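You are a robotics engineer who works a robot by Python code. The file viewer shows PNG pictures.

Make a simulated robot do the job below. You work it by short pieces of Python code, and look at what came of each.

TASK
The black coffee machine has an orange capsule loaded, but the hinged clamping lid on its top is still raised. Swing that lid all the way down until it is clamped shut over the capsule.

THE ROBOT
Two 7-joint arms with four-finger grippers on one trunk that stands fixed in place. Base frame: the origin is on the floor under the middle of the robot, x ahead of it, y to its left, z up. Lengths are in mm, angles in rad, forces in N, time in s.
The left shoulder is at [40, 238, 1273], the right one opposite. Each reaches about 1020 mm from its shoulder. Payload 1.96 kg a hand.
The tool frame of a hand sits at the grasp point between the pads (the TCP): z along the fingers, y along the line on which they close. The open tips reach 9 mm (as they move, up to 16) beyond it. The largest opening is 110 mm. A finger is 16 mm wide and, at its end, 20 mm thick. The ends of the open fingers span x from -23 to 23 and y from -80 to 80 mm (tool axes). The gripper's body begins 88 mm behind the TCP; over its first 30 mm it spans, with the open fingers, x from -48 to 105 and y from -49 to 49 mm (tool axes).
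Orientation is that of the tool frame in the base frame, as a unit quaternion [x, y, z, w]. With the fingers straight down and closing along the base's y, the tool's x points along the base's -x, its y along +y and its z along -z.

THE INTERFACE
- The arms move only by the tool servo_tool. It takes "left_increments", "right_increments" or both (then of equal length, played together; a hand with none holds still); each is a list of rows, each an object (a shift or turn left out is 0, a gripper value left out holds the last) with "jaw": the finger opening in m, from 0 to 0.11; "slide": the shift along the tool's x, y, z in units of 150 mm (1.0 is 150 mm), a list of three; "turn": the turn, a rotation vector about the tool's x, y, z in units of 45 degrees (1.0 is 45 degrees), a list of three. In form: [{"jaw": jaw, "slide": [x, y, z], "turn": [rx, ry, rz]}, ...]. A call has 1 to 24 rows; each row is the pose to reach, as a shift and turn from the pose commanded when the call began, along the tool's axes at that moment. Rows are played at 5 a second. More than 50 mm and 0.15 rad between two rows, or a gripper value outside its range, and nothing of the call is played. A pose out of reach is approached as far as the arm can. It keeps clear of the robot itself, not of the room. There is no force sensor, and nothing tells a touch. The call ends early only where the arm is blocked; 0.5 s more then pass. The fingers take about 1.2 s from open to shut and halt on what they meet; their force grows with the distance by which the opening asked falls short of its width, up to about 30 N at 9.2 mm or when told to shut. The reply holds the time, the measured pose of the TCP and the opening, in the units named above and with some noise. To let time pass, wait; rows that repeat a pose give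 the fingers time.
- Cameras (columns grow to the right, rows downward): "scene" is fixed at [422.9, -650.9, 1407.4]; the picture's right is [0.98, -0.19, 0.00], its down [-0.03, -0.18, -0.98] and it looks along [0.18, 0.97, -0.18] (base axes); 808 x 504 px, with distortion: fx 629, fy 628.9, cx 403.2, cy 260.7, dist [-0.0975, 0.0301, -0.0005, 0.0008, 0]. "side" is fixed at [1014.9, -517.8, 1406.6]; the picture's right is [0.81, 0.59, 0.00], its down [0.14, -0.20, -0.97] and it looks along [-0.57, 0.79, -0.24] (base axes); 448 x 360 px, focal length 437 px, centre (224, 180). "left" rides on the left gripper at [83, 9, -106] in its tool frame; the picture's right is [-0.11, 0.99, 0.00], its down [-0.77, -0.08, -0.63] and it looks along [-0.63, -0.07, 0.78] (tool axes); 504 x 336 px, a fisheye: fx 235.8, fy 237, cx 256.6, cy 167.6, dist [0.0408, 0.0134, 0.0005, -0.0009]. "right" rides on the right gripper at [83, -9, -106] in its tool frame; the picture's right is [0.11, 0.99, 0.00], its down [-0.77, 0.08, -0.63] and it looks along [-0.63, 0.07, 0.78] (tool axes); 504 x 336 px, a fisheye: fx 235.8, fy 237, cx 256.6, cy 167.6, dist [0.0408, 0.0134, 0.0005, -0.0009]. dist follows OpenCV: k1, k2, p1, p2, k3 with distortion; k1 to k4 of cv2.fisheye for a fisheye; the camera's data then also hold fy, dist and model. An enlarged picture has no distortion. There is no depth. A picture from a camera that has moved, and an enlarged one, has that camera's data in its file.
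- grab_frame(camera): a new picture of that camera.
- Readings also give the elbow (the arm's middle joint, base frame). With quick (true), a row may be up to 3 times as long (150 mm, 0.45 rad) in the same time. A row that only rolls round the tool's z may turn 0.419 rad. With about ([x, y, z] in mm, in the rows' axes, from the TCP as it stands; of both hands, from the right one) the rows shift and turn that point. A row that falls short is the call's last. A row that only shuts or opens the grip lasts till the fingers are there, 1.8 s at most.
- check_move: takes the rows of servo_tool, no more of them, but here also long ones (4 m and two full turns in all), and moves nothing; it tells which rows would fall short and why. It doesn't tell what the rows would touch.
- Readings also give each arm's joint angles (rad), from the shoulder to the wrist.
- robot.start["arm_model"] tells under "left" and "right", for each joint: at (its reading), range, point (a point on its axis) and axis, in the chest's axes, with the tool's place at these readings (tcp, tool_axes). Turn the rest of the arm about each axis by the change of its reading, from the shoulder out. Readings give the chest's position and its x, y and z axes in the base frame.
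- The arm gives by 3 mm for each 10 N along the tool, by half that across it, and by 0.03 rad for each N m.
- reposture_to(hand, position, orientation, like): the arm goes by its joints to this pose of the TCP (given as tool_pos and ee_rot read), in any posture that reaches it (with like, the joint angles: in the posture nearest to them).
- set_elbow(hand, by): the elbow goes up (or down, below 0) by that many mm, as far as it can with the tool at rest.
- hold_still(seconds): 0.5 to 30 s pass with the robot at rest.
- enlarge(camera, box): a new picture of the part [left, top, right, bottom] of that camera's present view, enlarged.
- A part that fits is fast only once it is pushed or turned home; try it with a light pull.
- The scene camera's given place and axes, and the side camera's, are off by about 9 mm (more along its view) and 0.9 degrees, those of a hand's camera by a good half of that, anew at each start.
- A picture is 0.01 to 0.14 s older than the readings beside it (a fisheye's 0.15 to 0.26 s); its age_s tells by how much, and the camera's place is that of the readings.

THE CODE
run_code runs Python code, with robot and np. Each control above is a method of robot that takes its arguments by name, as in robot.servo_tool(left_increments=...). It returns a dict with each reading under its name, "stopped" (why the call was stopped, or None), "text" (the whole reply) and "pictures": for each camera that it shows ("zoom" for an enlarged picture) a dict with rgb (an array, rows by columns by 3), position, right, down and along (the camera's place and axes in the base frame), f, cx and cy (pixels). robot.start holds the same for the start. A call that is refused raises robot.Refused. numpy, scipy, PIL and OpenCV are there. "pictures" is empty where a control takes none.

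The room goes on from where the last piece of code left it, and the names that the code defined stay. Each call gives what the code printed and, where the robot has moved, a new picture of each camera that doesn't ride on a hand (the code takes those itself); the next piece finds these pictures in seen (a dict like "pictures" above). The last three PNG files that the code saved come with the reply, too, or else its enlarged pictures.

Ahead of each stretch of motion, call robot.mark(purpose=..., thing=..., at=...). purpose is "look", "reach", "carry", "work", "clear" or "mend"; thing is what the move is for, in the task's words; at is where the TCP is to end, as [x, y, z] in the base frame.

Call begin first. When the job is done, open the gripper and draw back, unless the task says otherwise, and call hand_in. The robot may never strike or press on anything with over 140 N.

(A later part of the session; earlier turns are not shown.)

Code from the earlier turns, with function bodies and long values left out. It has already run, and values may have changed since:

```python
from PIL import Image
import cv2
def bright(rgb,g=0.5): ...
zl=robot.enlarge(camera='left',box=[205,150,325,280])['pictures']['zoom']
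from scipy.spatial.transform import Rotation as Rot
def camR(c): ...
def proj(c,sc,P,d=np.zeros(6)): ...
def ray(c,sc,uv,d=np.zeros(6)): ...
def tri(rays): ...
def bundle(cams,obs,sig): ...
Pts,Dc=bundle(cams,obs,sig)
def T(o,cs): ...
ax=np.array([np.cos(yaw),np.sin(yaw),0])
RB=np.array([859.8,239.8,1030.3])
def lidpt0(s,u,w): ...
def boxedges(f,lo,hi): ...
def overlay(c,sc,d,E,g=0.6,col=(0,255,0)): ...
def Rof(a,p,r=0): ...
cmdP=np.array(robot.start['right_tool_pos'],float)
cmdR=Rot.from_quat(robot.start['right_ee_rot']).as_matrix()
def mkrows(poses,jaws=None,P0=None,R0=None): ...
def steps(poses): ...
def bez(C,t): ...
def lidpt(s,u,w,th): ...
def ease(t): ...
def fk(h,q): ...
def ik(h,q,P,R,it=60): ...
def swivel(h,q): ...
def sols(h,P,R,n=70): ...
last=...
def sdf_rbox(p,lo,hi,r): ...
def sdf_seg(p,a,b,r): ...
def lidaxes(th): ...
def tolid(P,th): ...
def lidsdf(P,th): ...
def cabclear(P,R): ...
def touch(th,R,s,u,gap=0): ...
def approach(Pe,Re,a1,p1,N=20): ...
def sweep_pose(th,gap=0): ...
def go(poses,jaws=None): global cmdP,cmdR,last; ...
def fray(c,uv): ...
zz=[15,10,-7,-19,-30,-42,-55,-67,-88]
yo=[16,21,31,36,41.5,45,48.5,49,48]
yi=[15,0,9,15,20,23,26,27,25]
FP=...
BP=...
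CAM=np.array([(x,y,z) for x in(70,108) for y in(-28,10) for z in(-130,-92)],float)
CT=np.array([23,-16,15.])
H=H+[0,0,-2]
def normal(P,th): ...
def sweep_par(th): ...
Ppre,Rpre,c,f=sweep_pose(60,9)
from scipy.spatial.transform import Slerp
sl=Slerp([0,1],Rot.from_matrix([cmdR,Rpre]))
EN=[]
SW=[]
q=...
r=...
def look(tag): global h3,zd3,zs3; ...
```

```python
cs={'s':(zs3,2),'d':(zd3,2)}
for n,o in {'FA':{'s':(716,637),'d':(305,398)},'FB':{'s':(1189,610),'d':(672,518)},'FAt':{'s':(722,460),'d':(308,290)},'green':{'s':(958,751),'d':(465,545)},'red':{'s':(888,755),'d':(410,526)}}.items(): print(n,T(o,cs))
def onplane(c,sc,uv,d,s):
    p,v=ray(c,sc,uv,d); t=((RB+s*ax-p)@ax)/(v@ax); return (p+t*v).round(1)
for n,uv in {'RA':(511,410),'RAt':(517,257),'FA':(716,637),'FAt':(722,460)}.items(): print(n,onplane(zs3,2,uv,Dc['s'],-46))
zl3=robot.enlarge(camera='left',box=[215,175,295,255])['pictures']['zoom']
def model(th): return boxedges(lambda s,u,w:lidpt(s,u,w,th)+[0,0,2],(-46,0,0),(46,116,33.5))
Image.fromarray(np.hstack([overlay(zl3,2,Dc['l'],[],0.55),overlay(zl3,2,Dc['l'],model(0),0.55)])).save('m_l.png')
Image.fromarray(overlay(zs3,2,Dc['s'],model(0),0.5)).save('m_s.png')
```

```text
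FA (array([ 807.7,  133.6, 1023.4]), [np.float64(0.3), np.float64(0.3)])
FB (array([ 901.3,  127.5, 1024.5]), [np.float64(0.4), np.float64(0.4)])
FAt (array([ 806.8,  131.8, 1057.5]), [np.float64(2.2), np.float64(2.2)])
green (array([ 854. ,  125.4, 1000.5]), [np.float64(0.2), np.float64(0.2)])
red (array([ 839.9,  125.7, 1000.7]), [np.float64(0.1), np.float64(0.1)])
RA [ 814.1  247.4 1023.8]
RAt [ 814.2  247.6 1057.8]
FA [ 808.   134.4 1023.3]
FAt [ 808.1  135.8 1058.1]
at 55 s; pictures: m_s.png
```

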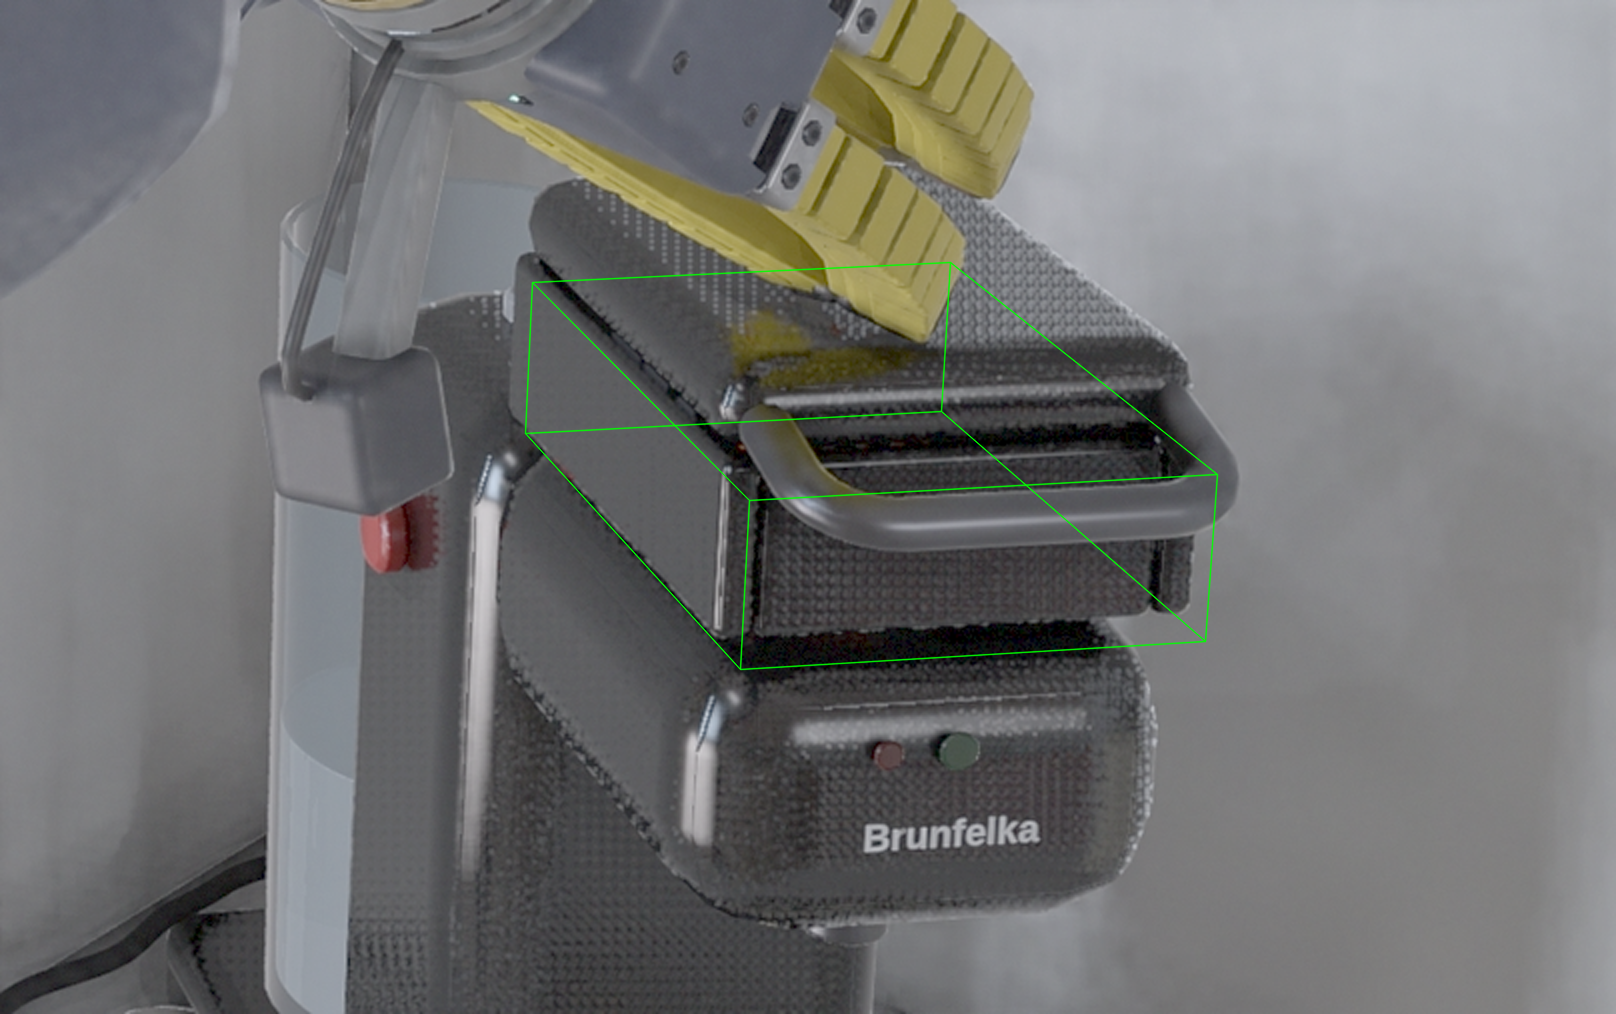

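```python
zs_before=zs3; zd_before=zd3
P0=cmdP.copy(); R0=cmdR.copy()
robot.mark(purpose='work',thing='clamping lid of the coffee machine',at=(P0-[0,0,5.5]).round().tolist())
r=go([(P0-[0,0,d],R0) for d in (2,4,5.5)])
look('b')
def shift(a,b,box):
    x0,y0,x1,y1=box
    A=cv2.cvtColor(bright(a['rgb']),cv2.COLOR_RGB2GRAY).astype(np.float32); B=cv2.cvtColor(bright(b['rgb']),cv2.COLOR_RGB2GRAY).astype(np.float32)
    A=cv2.GaussianBlur(A,(0,0),1.2);B=cv2.GaussianBlur(B,(0,0),1.2)
    m=cv2.matchTemplate(B[y0-20:y1+20,x0-20:x1+20],A[y0:y1,x0:x1],cv2.TM_CCOEFF_NORMED); j,i=np.unravel_index(m.argmax(),m.shape)
    sub=lambda l,c,r:0.5*(l-r)/(l-2*c+r)
    return round(i-20+sub(*m[j,i-1:i+2]),2),round(j-20+sub(*m[j-1:j+2,i]),2),round(float(m.max()),3)
print('handle px',shift(zs_before,zs3,(520,215,630,285)),'logo px',shift(zs_before,zs3,(420,360,530,435)),'px/mm',zs3['f']/900)
```

```text
stopped None cmd [ 841.9  151.9 1099.4] meas [ 841.7  151.8 1103.8] err [-0.2 -0.1  4.4] rot [ 0.    -0.006 -0.   ] gap 0.1 [1.548, 0.04, -1.665, 1.117, -2.546, 0.85, -2.335] [483.1, -223.5, 1263.1]
handle px (np.float64(0.01), np.float64(0.28), 0.994) logo px (np.float64(0.07), np.float64(0.38), 0.985) px/mm 2.6343333333333336
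at 56 s; pictures: scene, side, b_h.png, b_s.png, b_d.png
```

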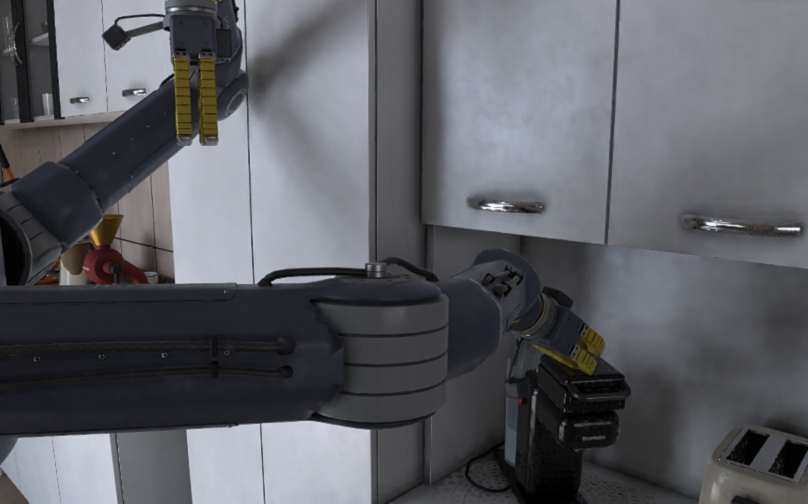

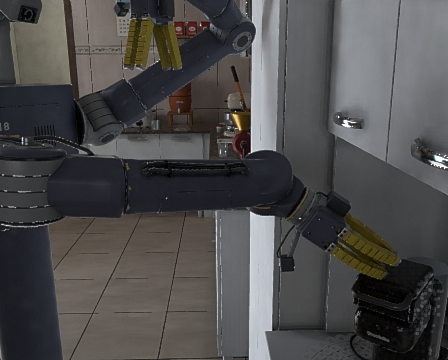

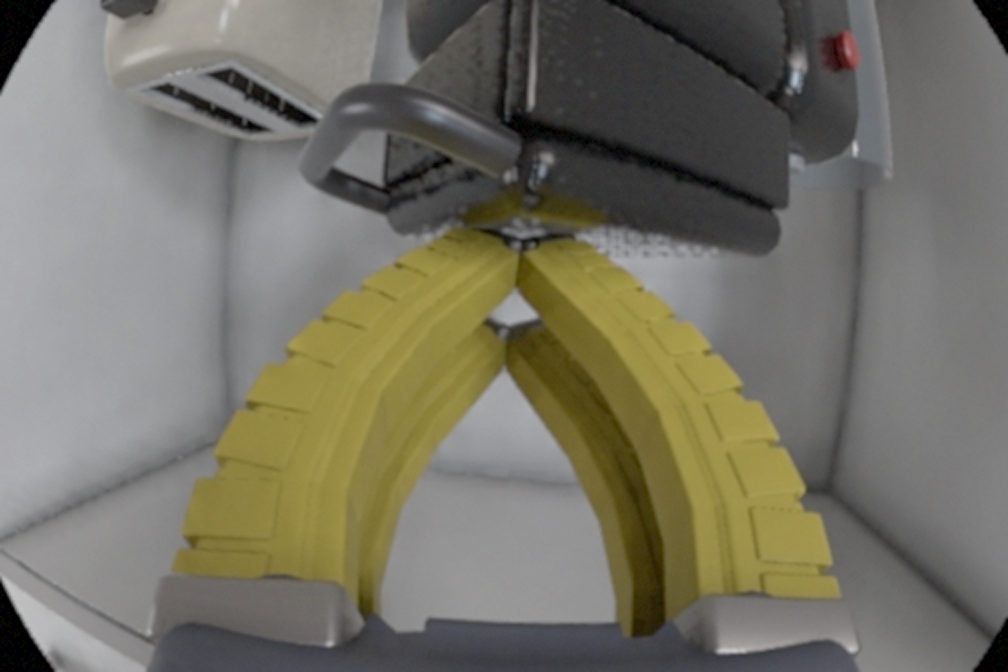

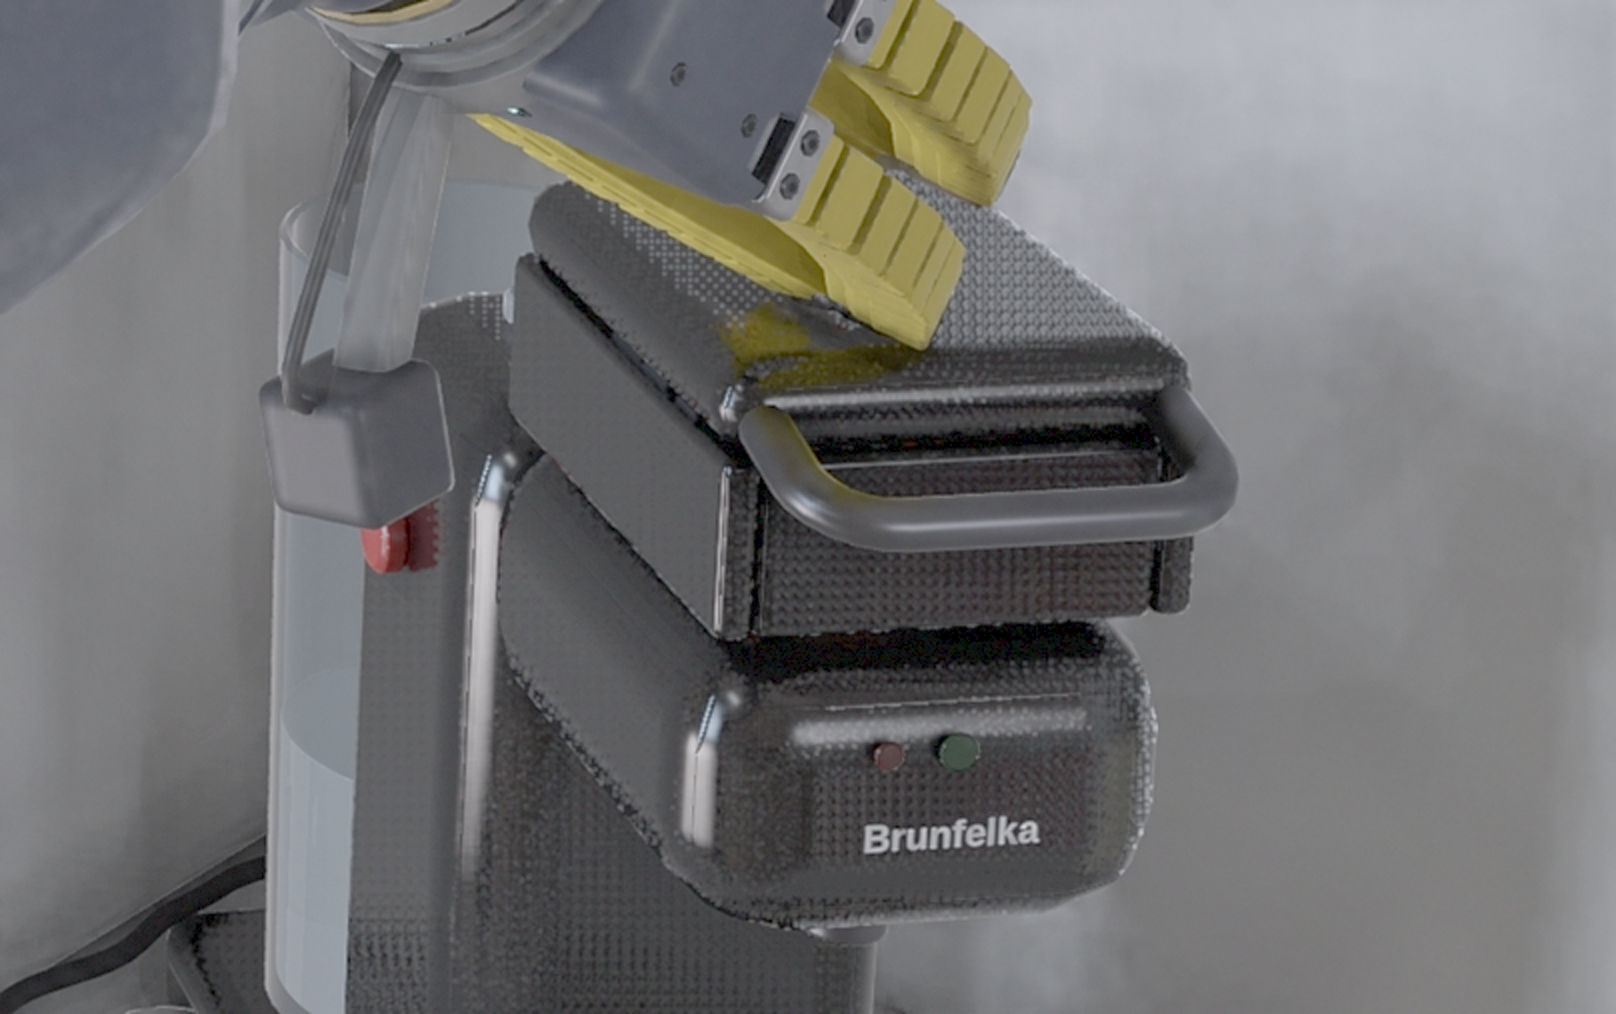

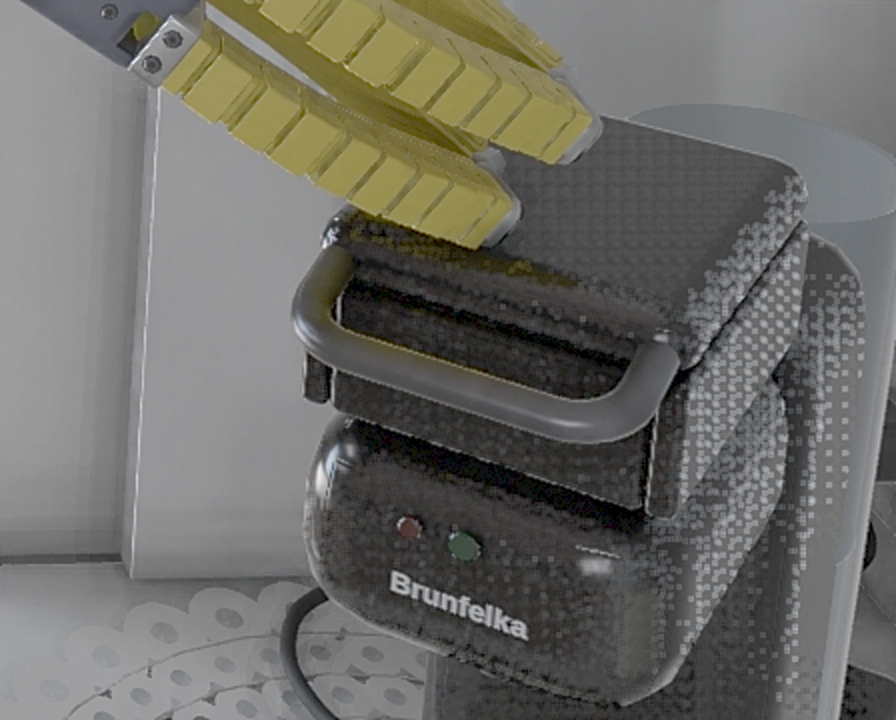

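```python
zl4=robot.enlarge(camera='left',box=[220,180,290,250])['pictures']['zoom']
zh4=robot.enlarge(camera='right',box=[180,0,440,140])['pictures']['zoom']
Image.fromarray(overlay(zl4,2,Dc['l'],[],0.5)).save('c_l.png')
Image.fromarray(overlay(zh4,3,np.zeros(6),[],0.5)).save('c_h.png')
print({a:b for a,b in zh4.items() if a!='rgb'})
```

```text
{'position': array([ 726.4,   84.8, 1091.3]), 'right': array([-0.4959,  0.8671, -0.0464]), 'down': array([-0.1112, -0.0103,  0.9938]), 'along': array([0.8613, 0.498 , 0.1015]), 'f': 327.0, 'cx': 128.8, 'cy': 441.7, 'age_s': 0.195}
at 59 s; pictures: c_l.png, c_h.png
```

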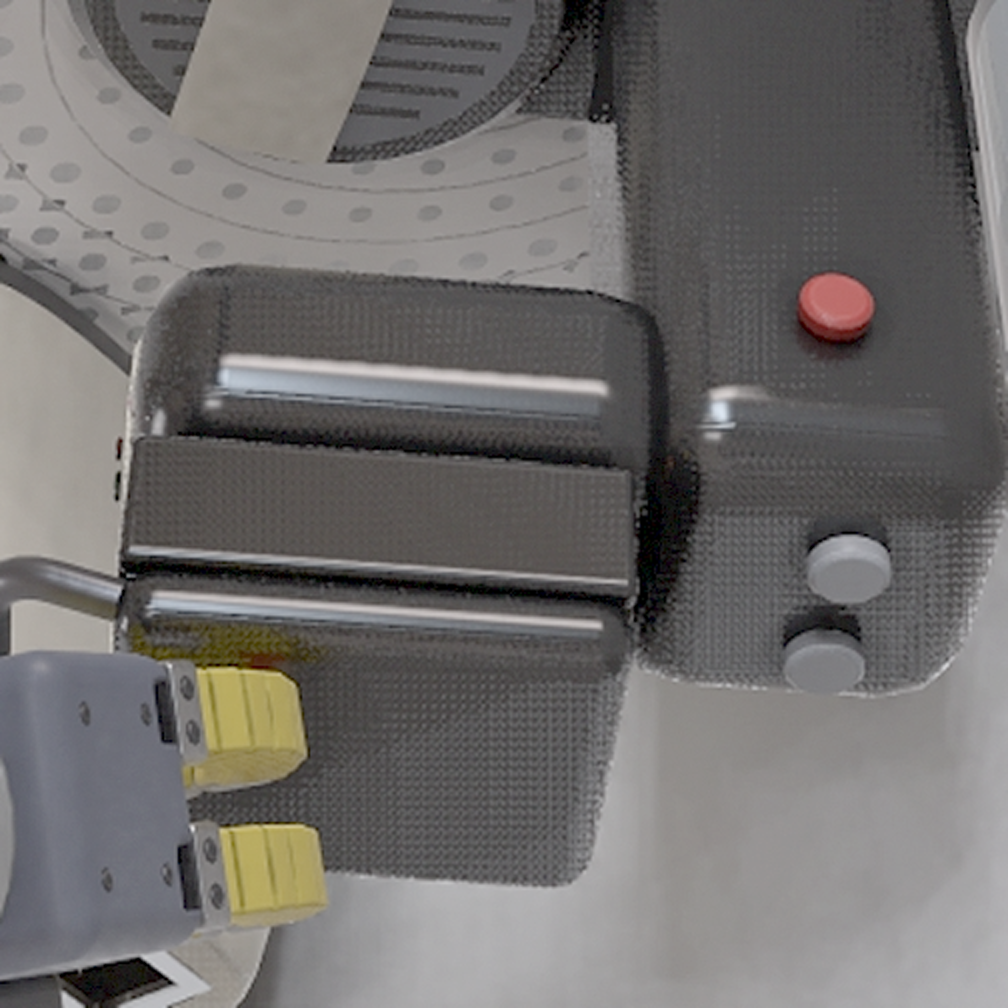

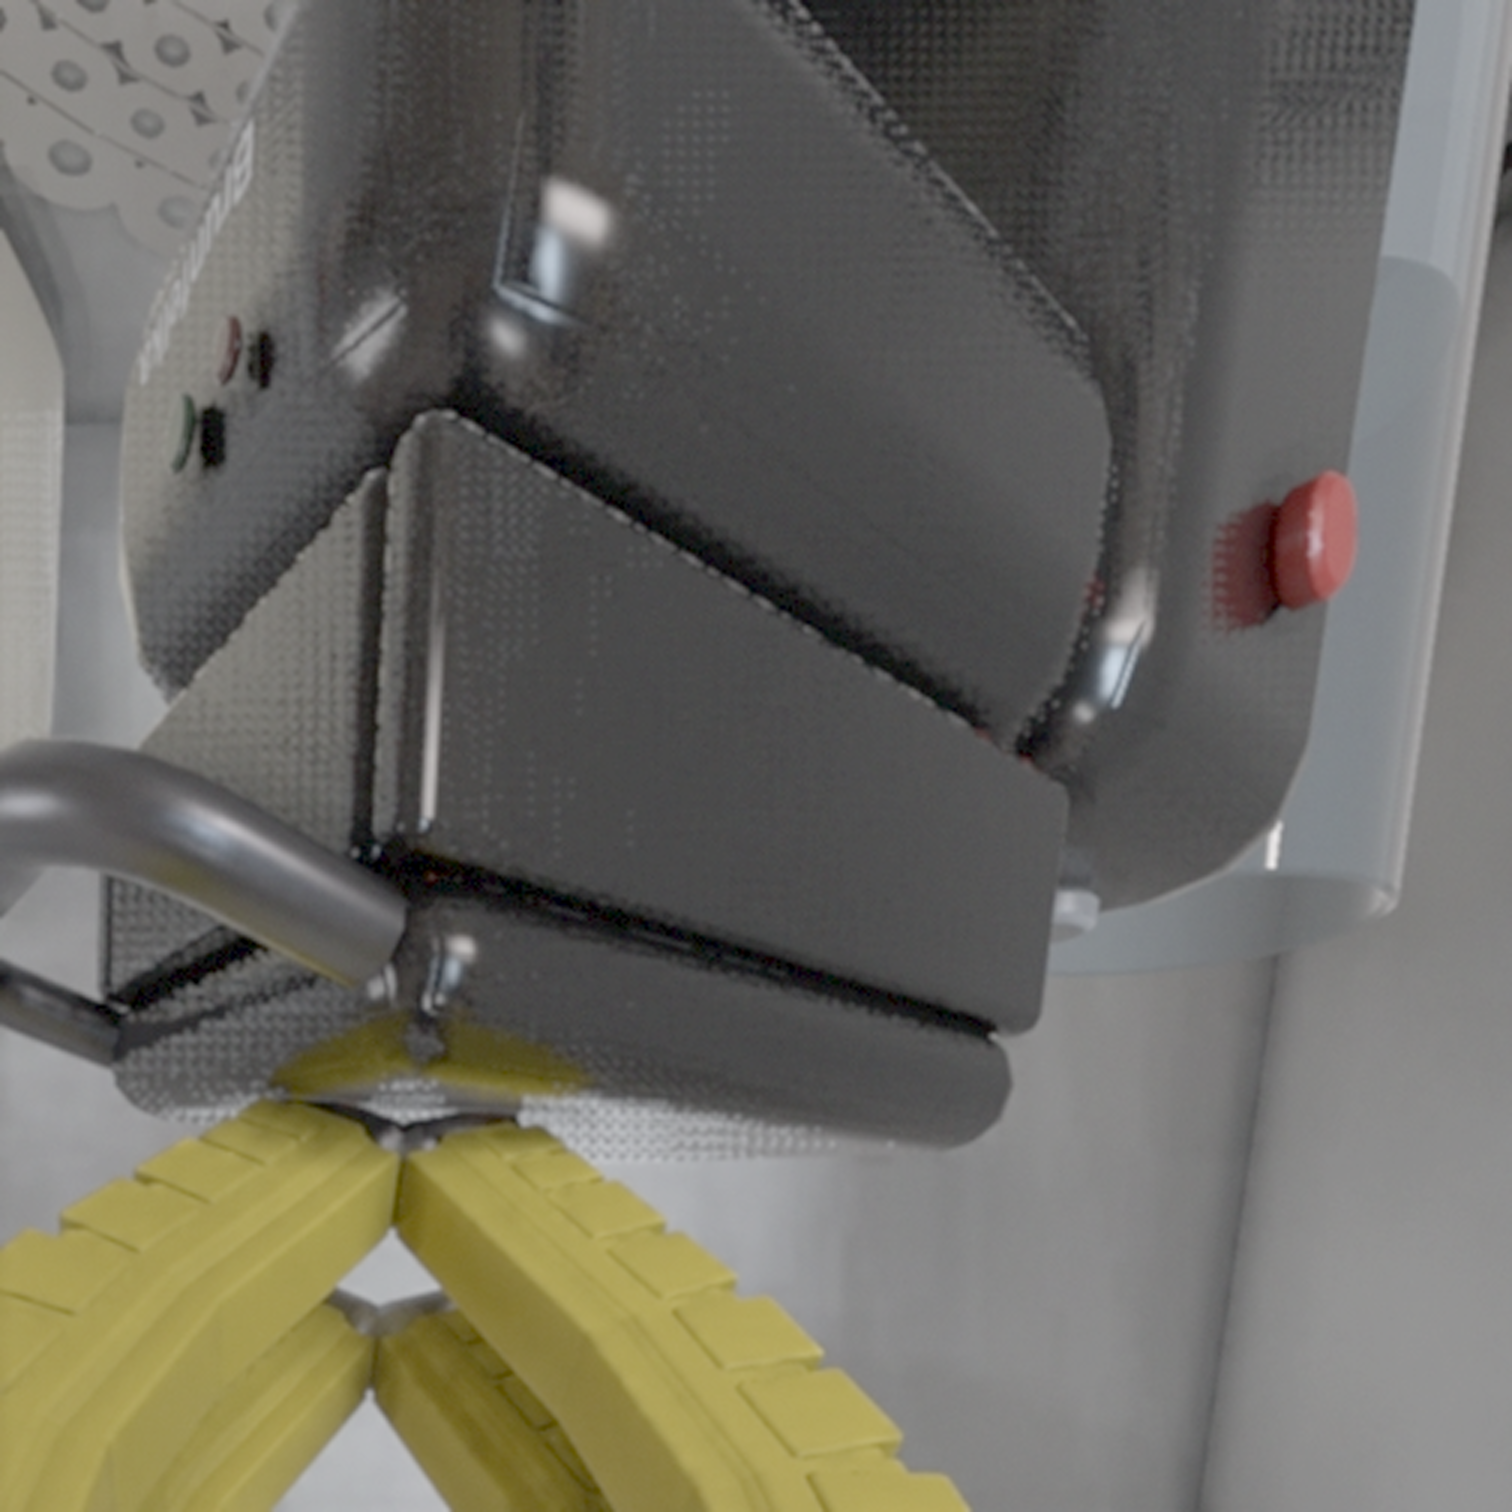

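```python
P0=cmdP.copy(); Pe=np.array([690,65,1200.]); N=10
Cp=[P0,P0+[-8,-4,50],P0+[-80,-45,70],Pe]
B=[]
for i in range(1,N+1):
    t=ease(i/N); B.append((bez(Cp,t),Rof(28,33.5+8*t*t,3*(1-t))))
print(steps(B),[cabclear(*b) for b in B])
jaws=[0,0,0.01,0.03,0.05,0.07,0.09,0.11,0.11,0.11]
c=robot.check_move(right_increments=mkrows(B,jaws))['text']; print(c)
if c.startswith('every'):
    robot.mark(purpose='clear',thing='clamping lid of the coffee machine',at=Pe.tolist())
    r=go(B,jaws)
    look('d')
    print('handle px',shift(zs_before,zs3,(520,215,630,285)),'logo px',shift(zs_before,zs3,(420,360,530,435)))
    zl5=robot.enlarge(camera='left',box=[205,150,325,280])['pictures']['zoom']
    Image.fromarray(np.hstack([overlay(zl,2,Dc['l'],[],0.6),overlay(zl5,2,Dc['l'],[],0.6)])).save('d_l.png')
```

```text
[(8.0, 0.003), (12.6, 0.005), (17.1, 0.008), (21.9, 0.012), (26.4, 0.017), (29.4, 0.022), (30.0, 0.025), (27.5, 0.025), (22.1, 0.022), (14.1, 0.015)] [(76, 70), (69, 68), (65, 71), (69, 75), (84, 76), (95, 86), (106, 103), (118, 118), (131, 128), (140, 134)]
every row is in reach
stopped None cmd [ 690.   65. 1200.] meas [ 689.7   65.  1197.9] err [-0.3  0.  -2.1] rot [-0.001 -0.002  0.001] gap 110.0 [1.812, 0.328, -1.689, 1.778, -2.468, 1.234, -2.297] [459.8, -347.8, 1371.5]
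handle px (np.float64(-0.22), np.float64(0.61), 0.994) logo px (np.float64(-0.09), np.float64(0.71), 0.993)
at 68 s; pictures: scene, side, d_h.png, d_s.png, d_d.png
```

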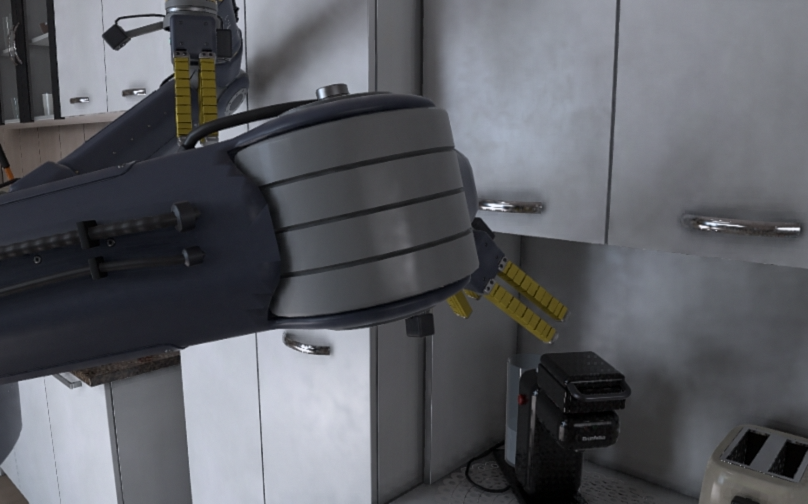

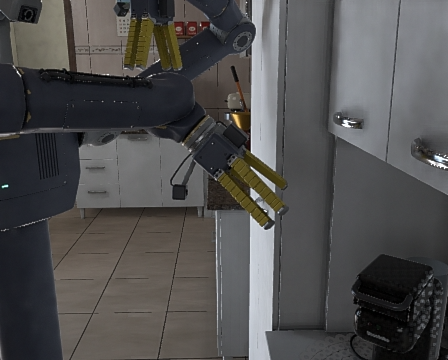

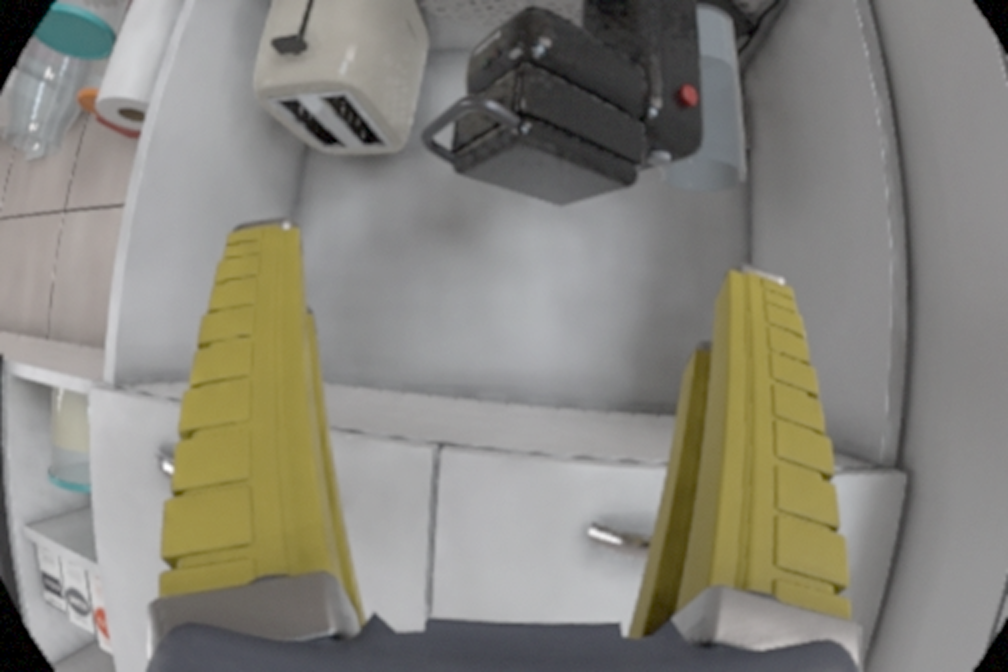

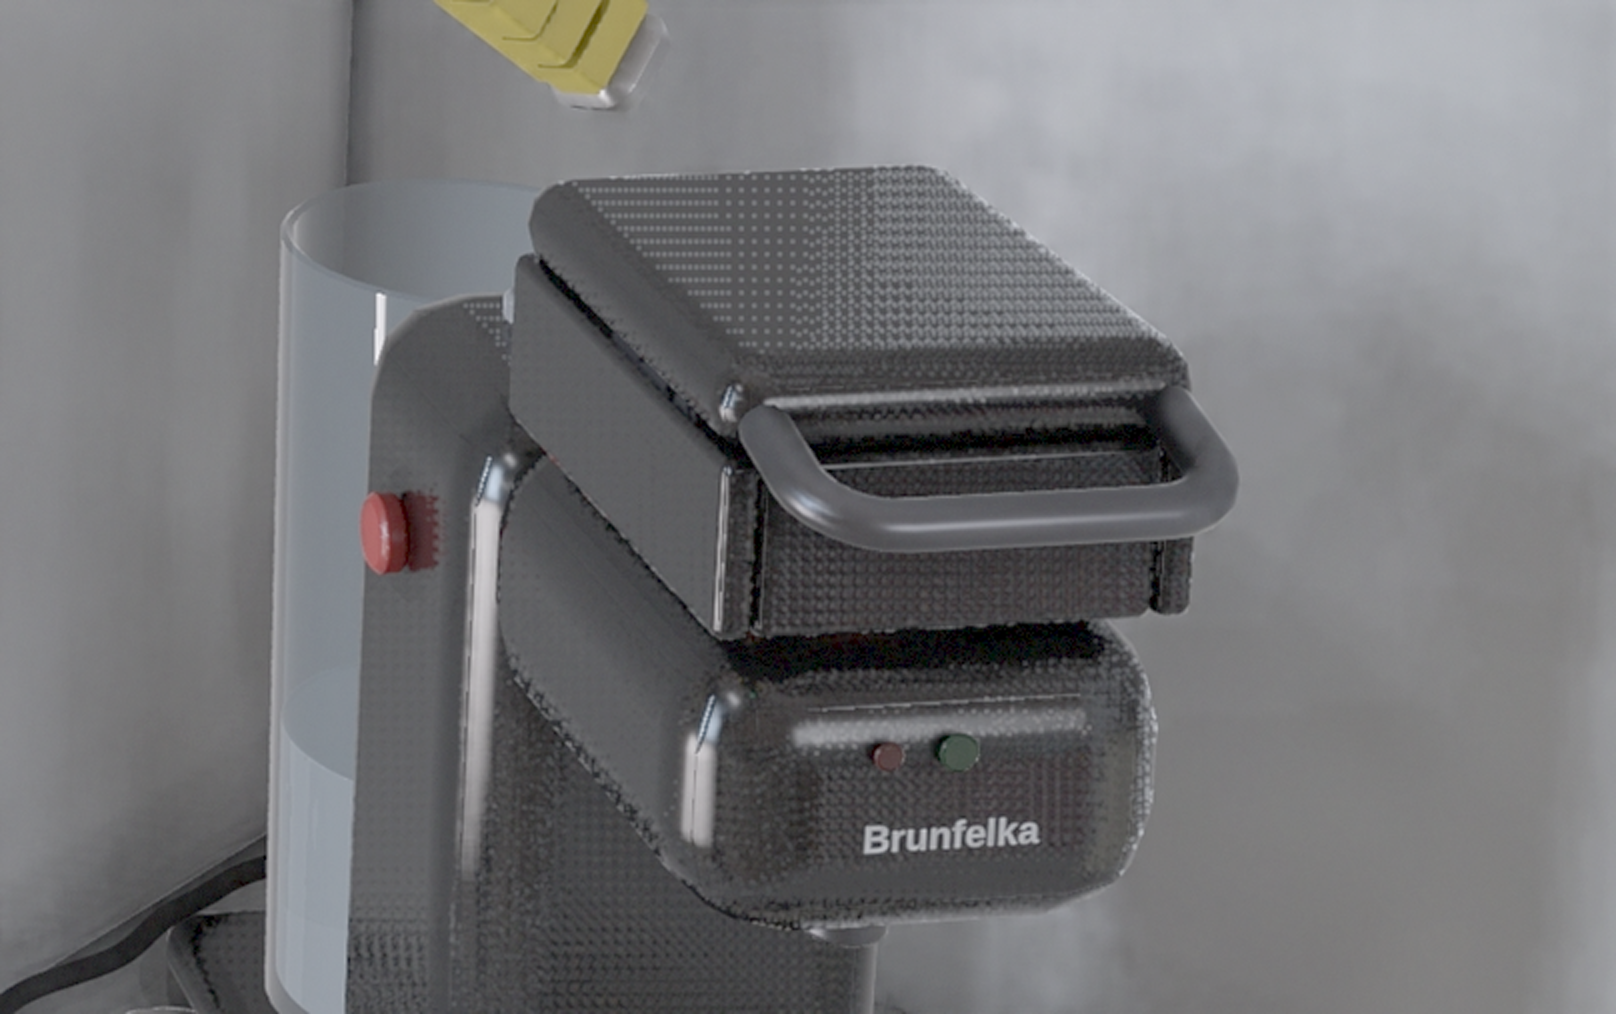

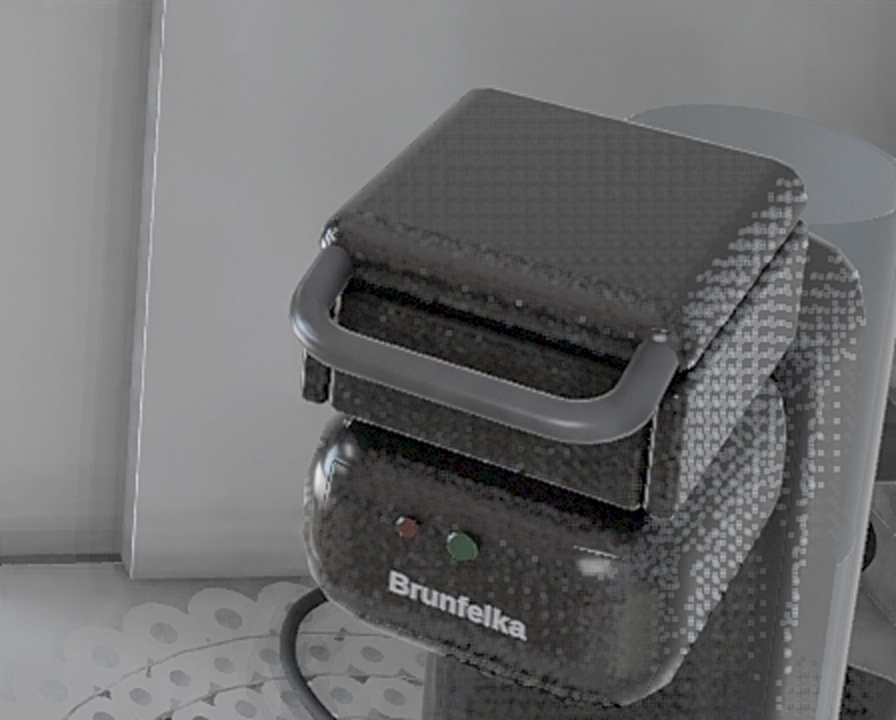

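Request:
hand_in()

```text
Handed in.
```

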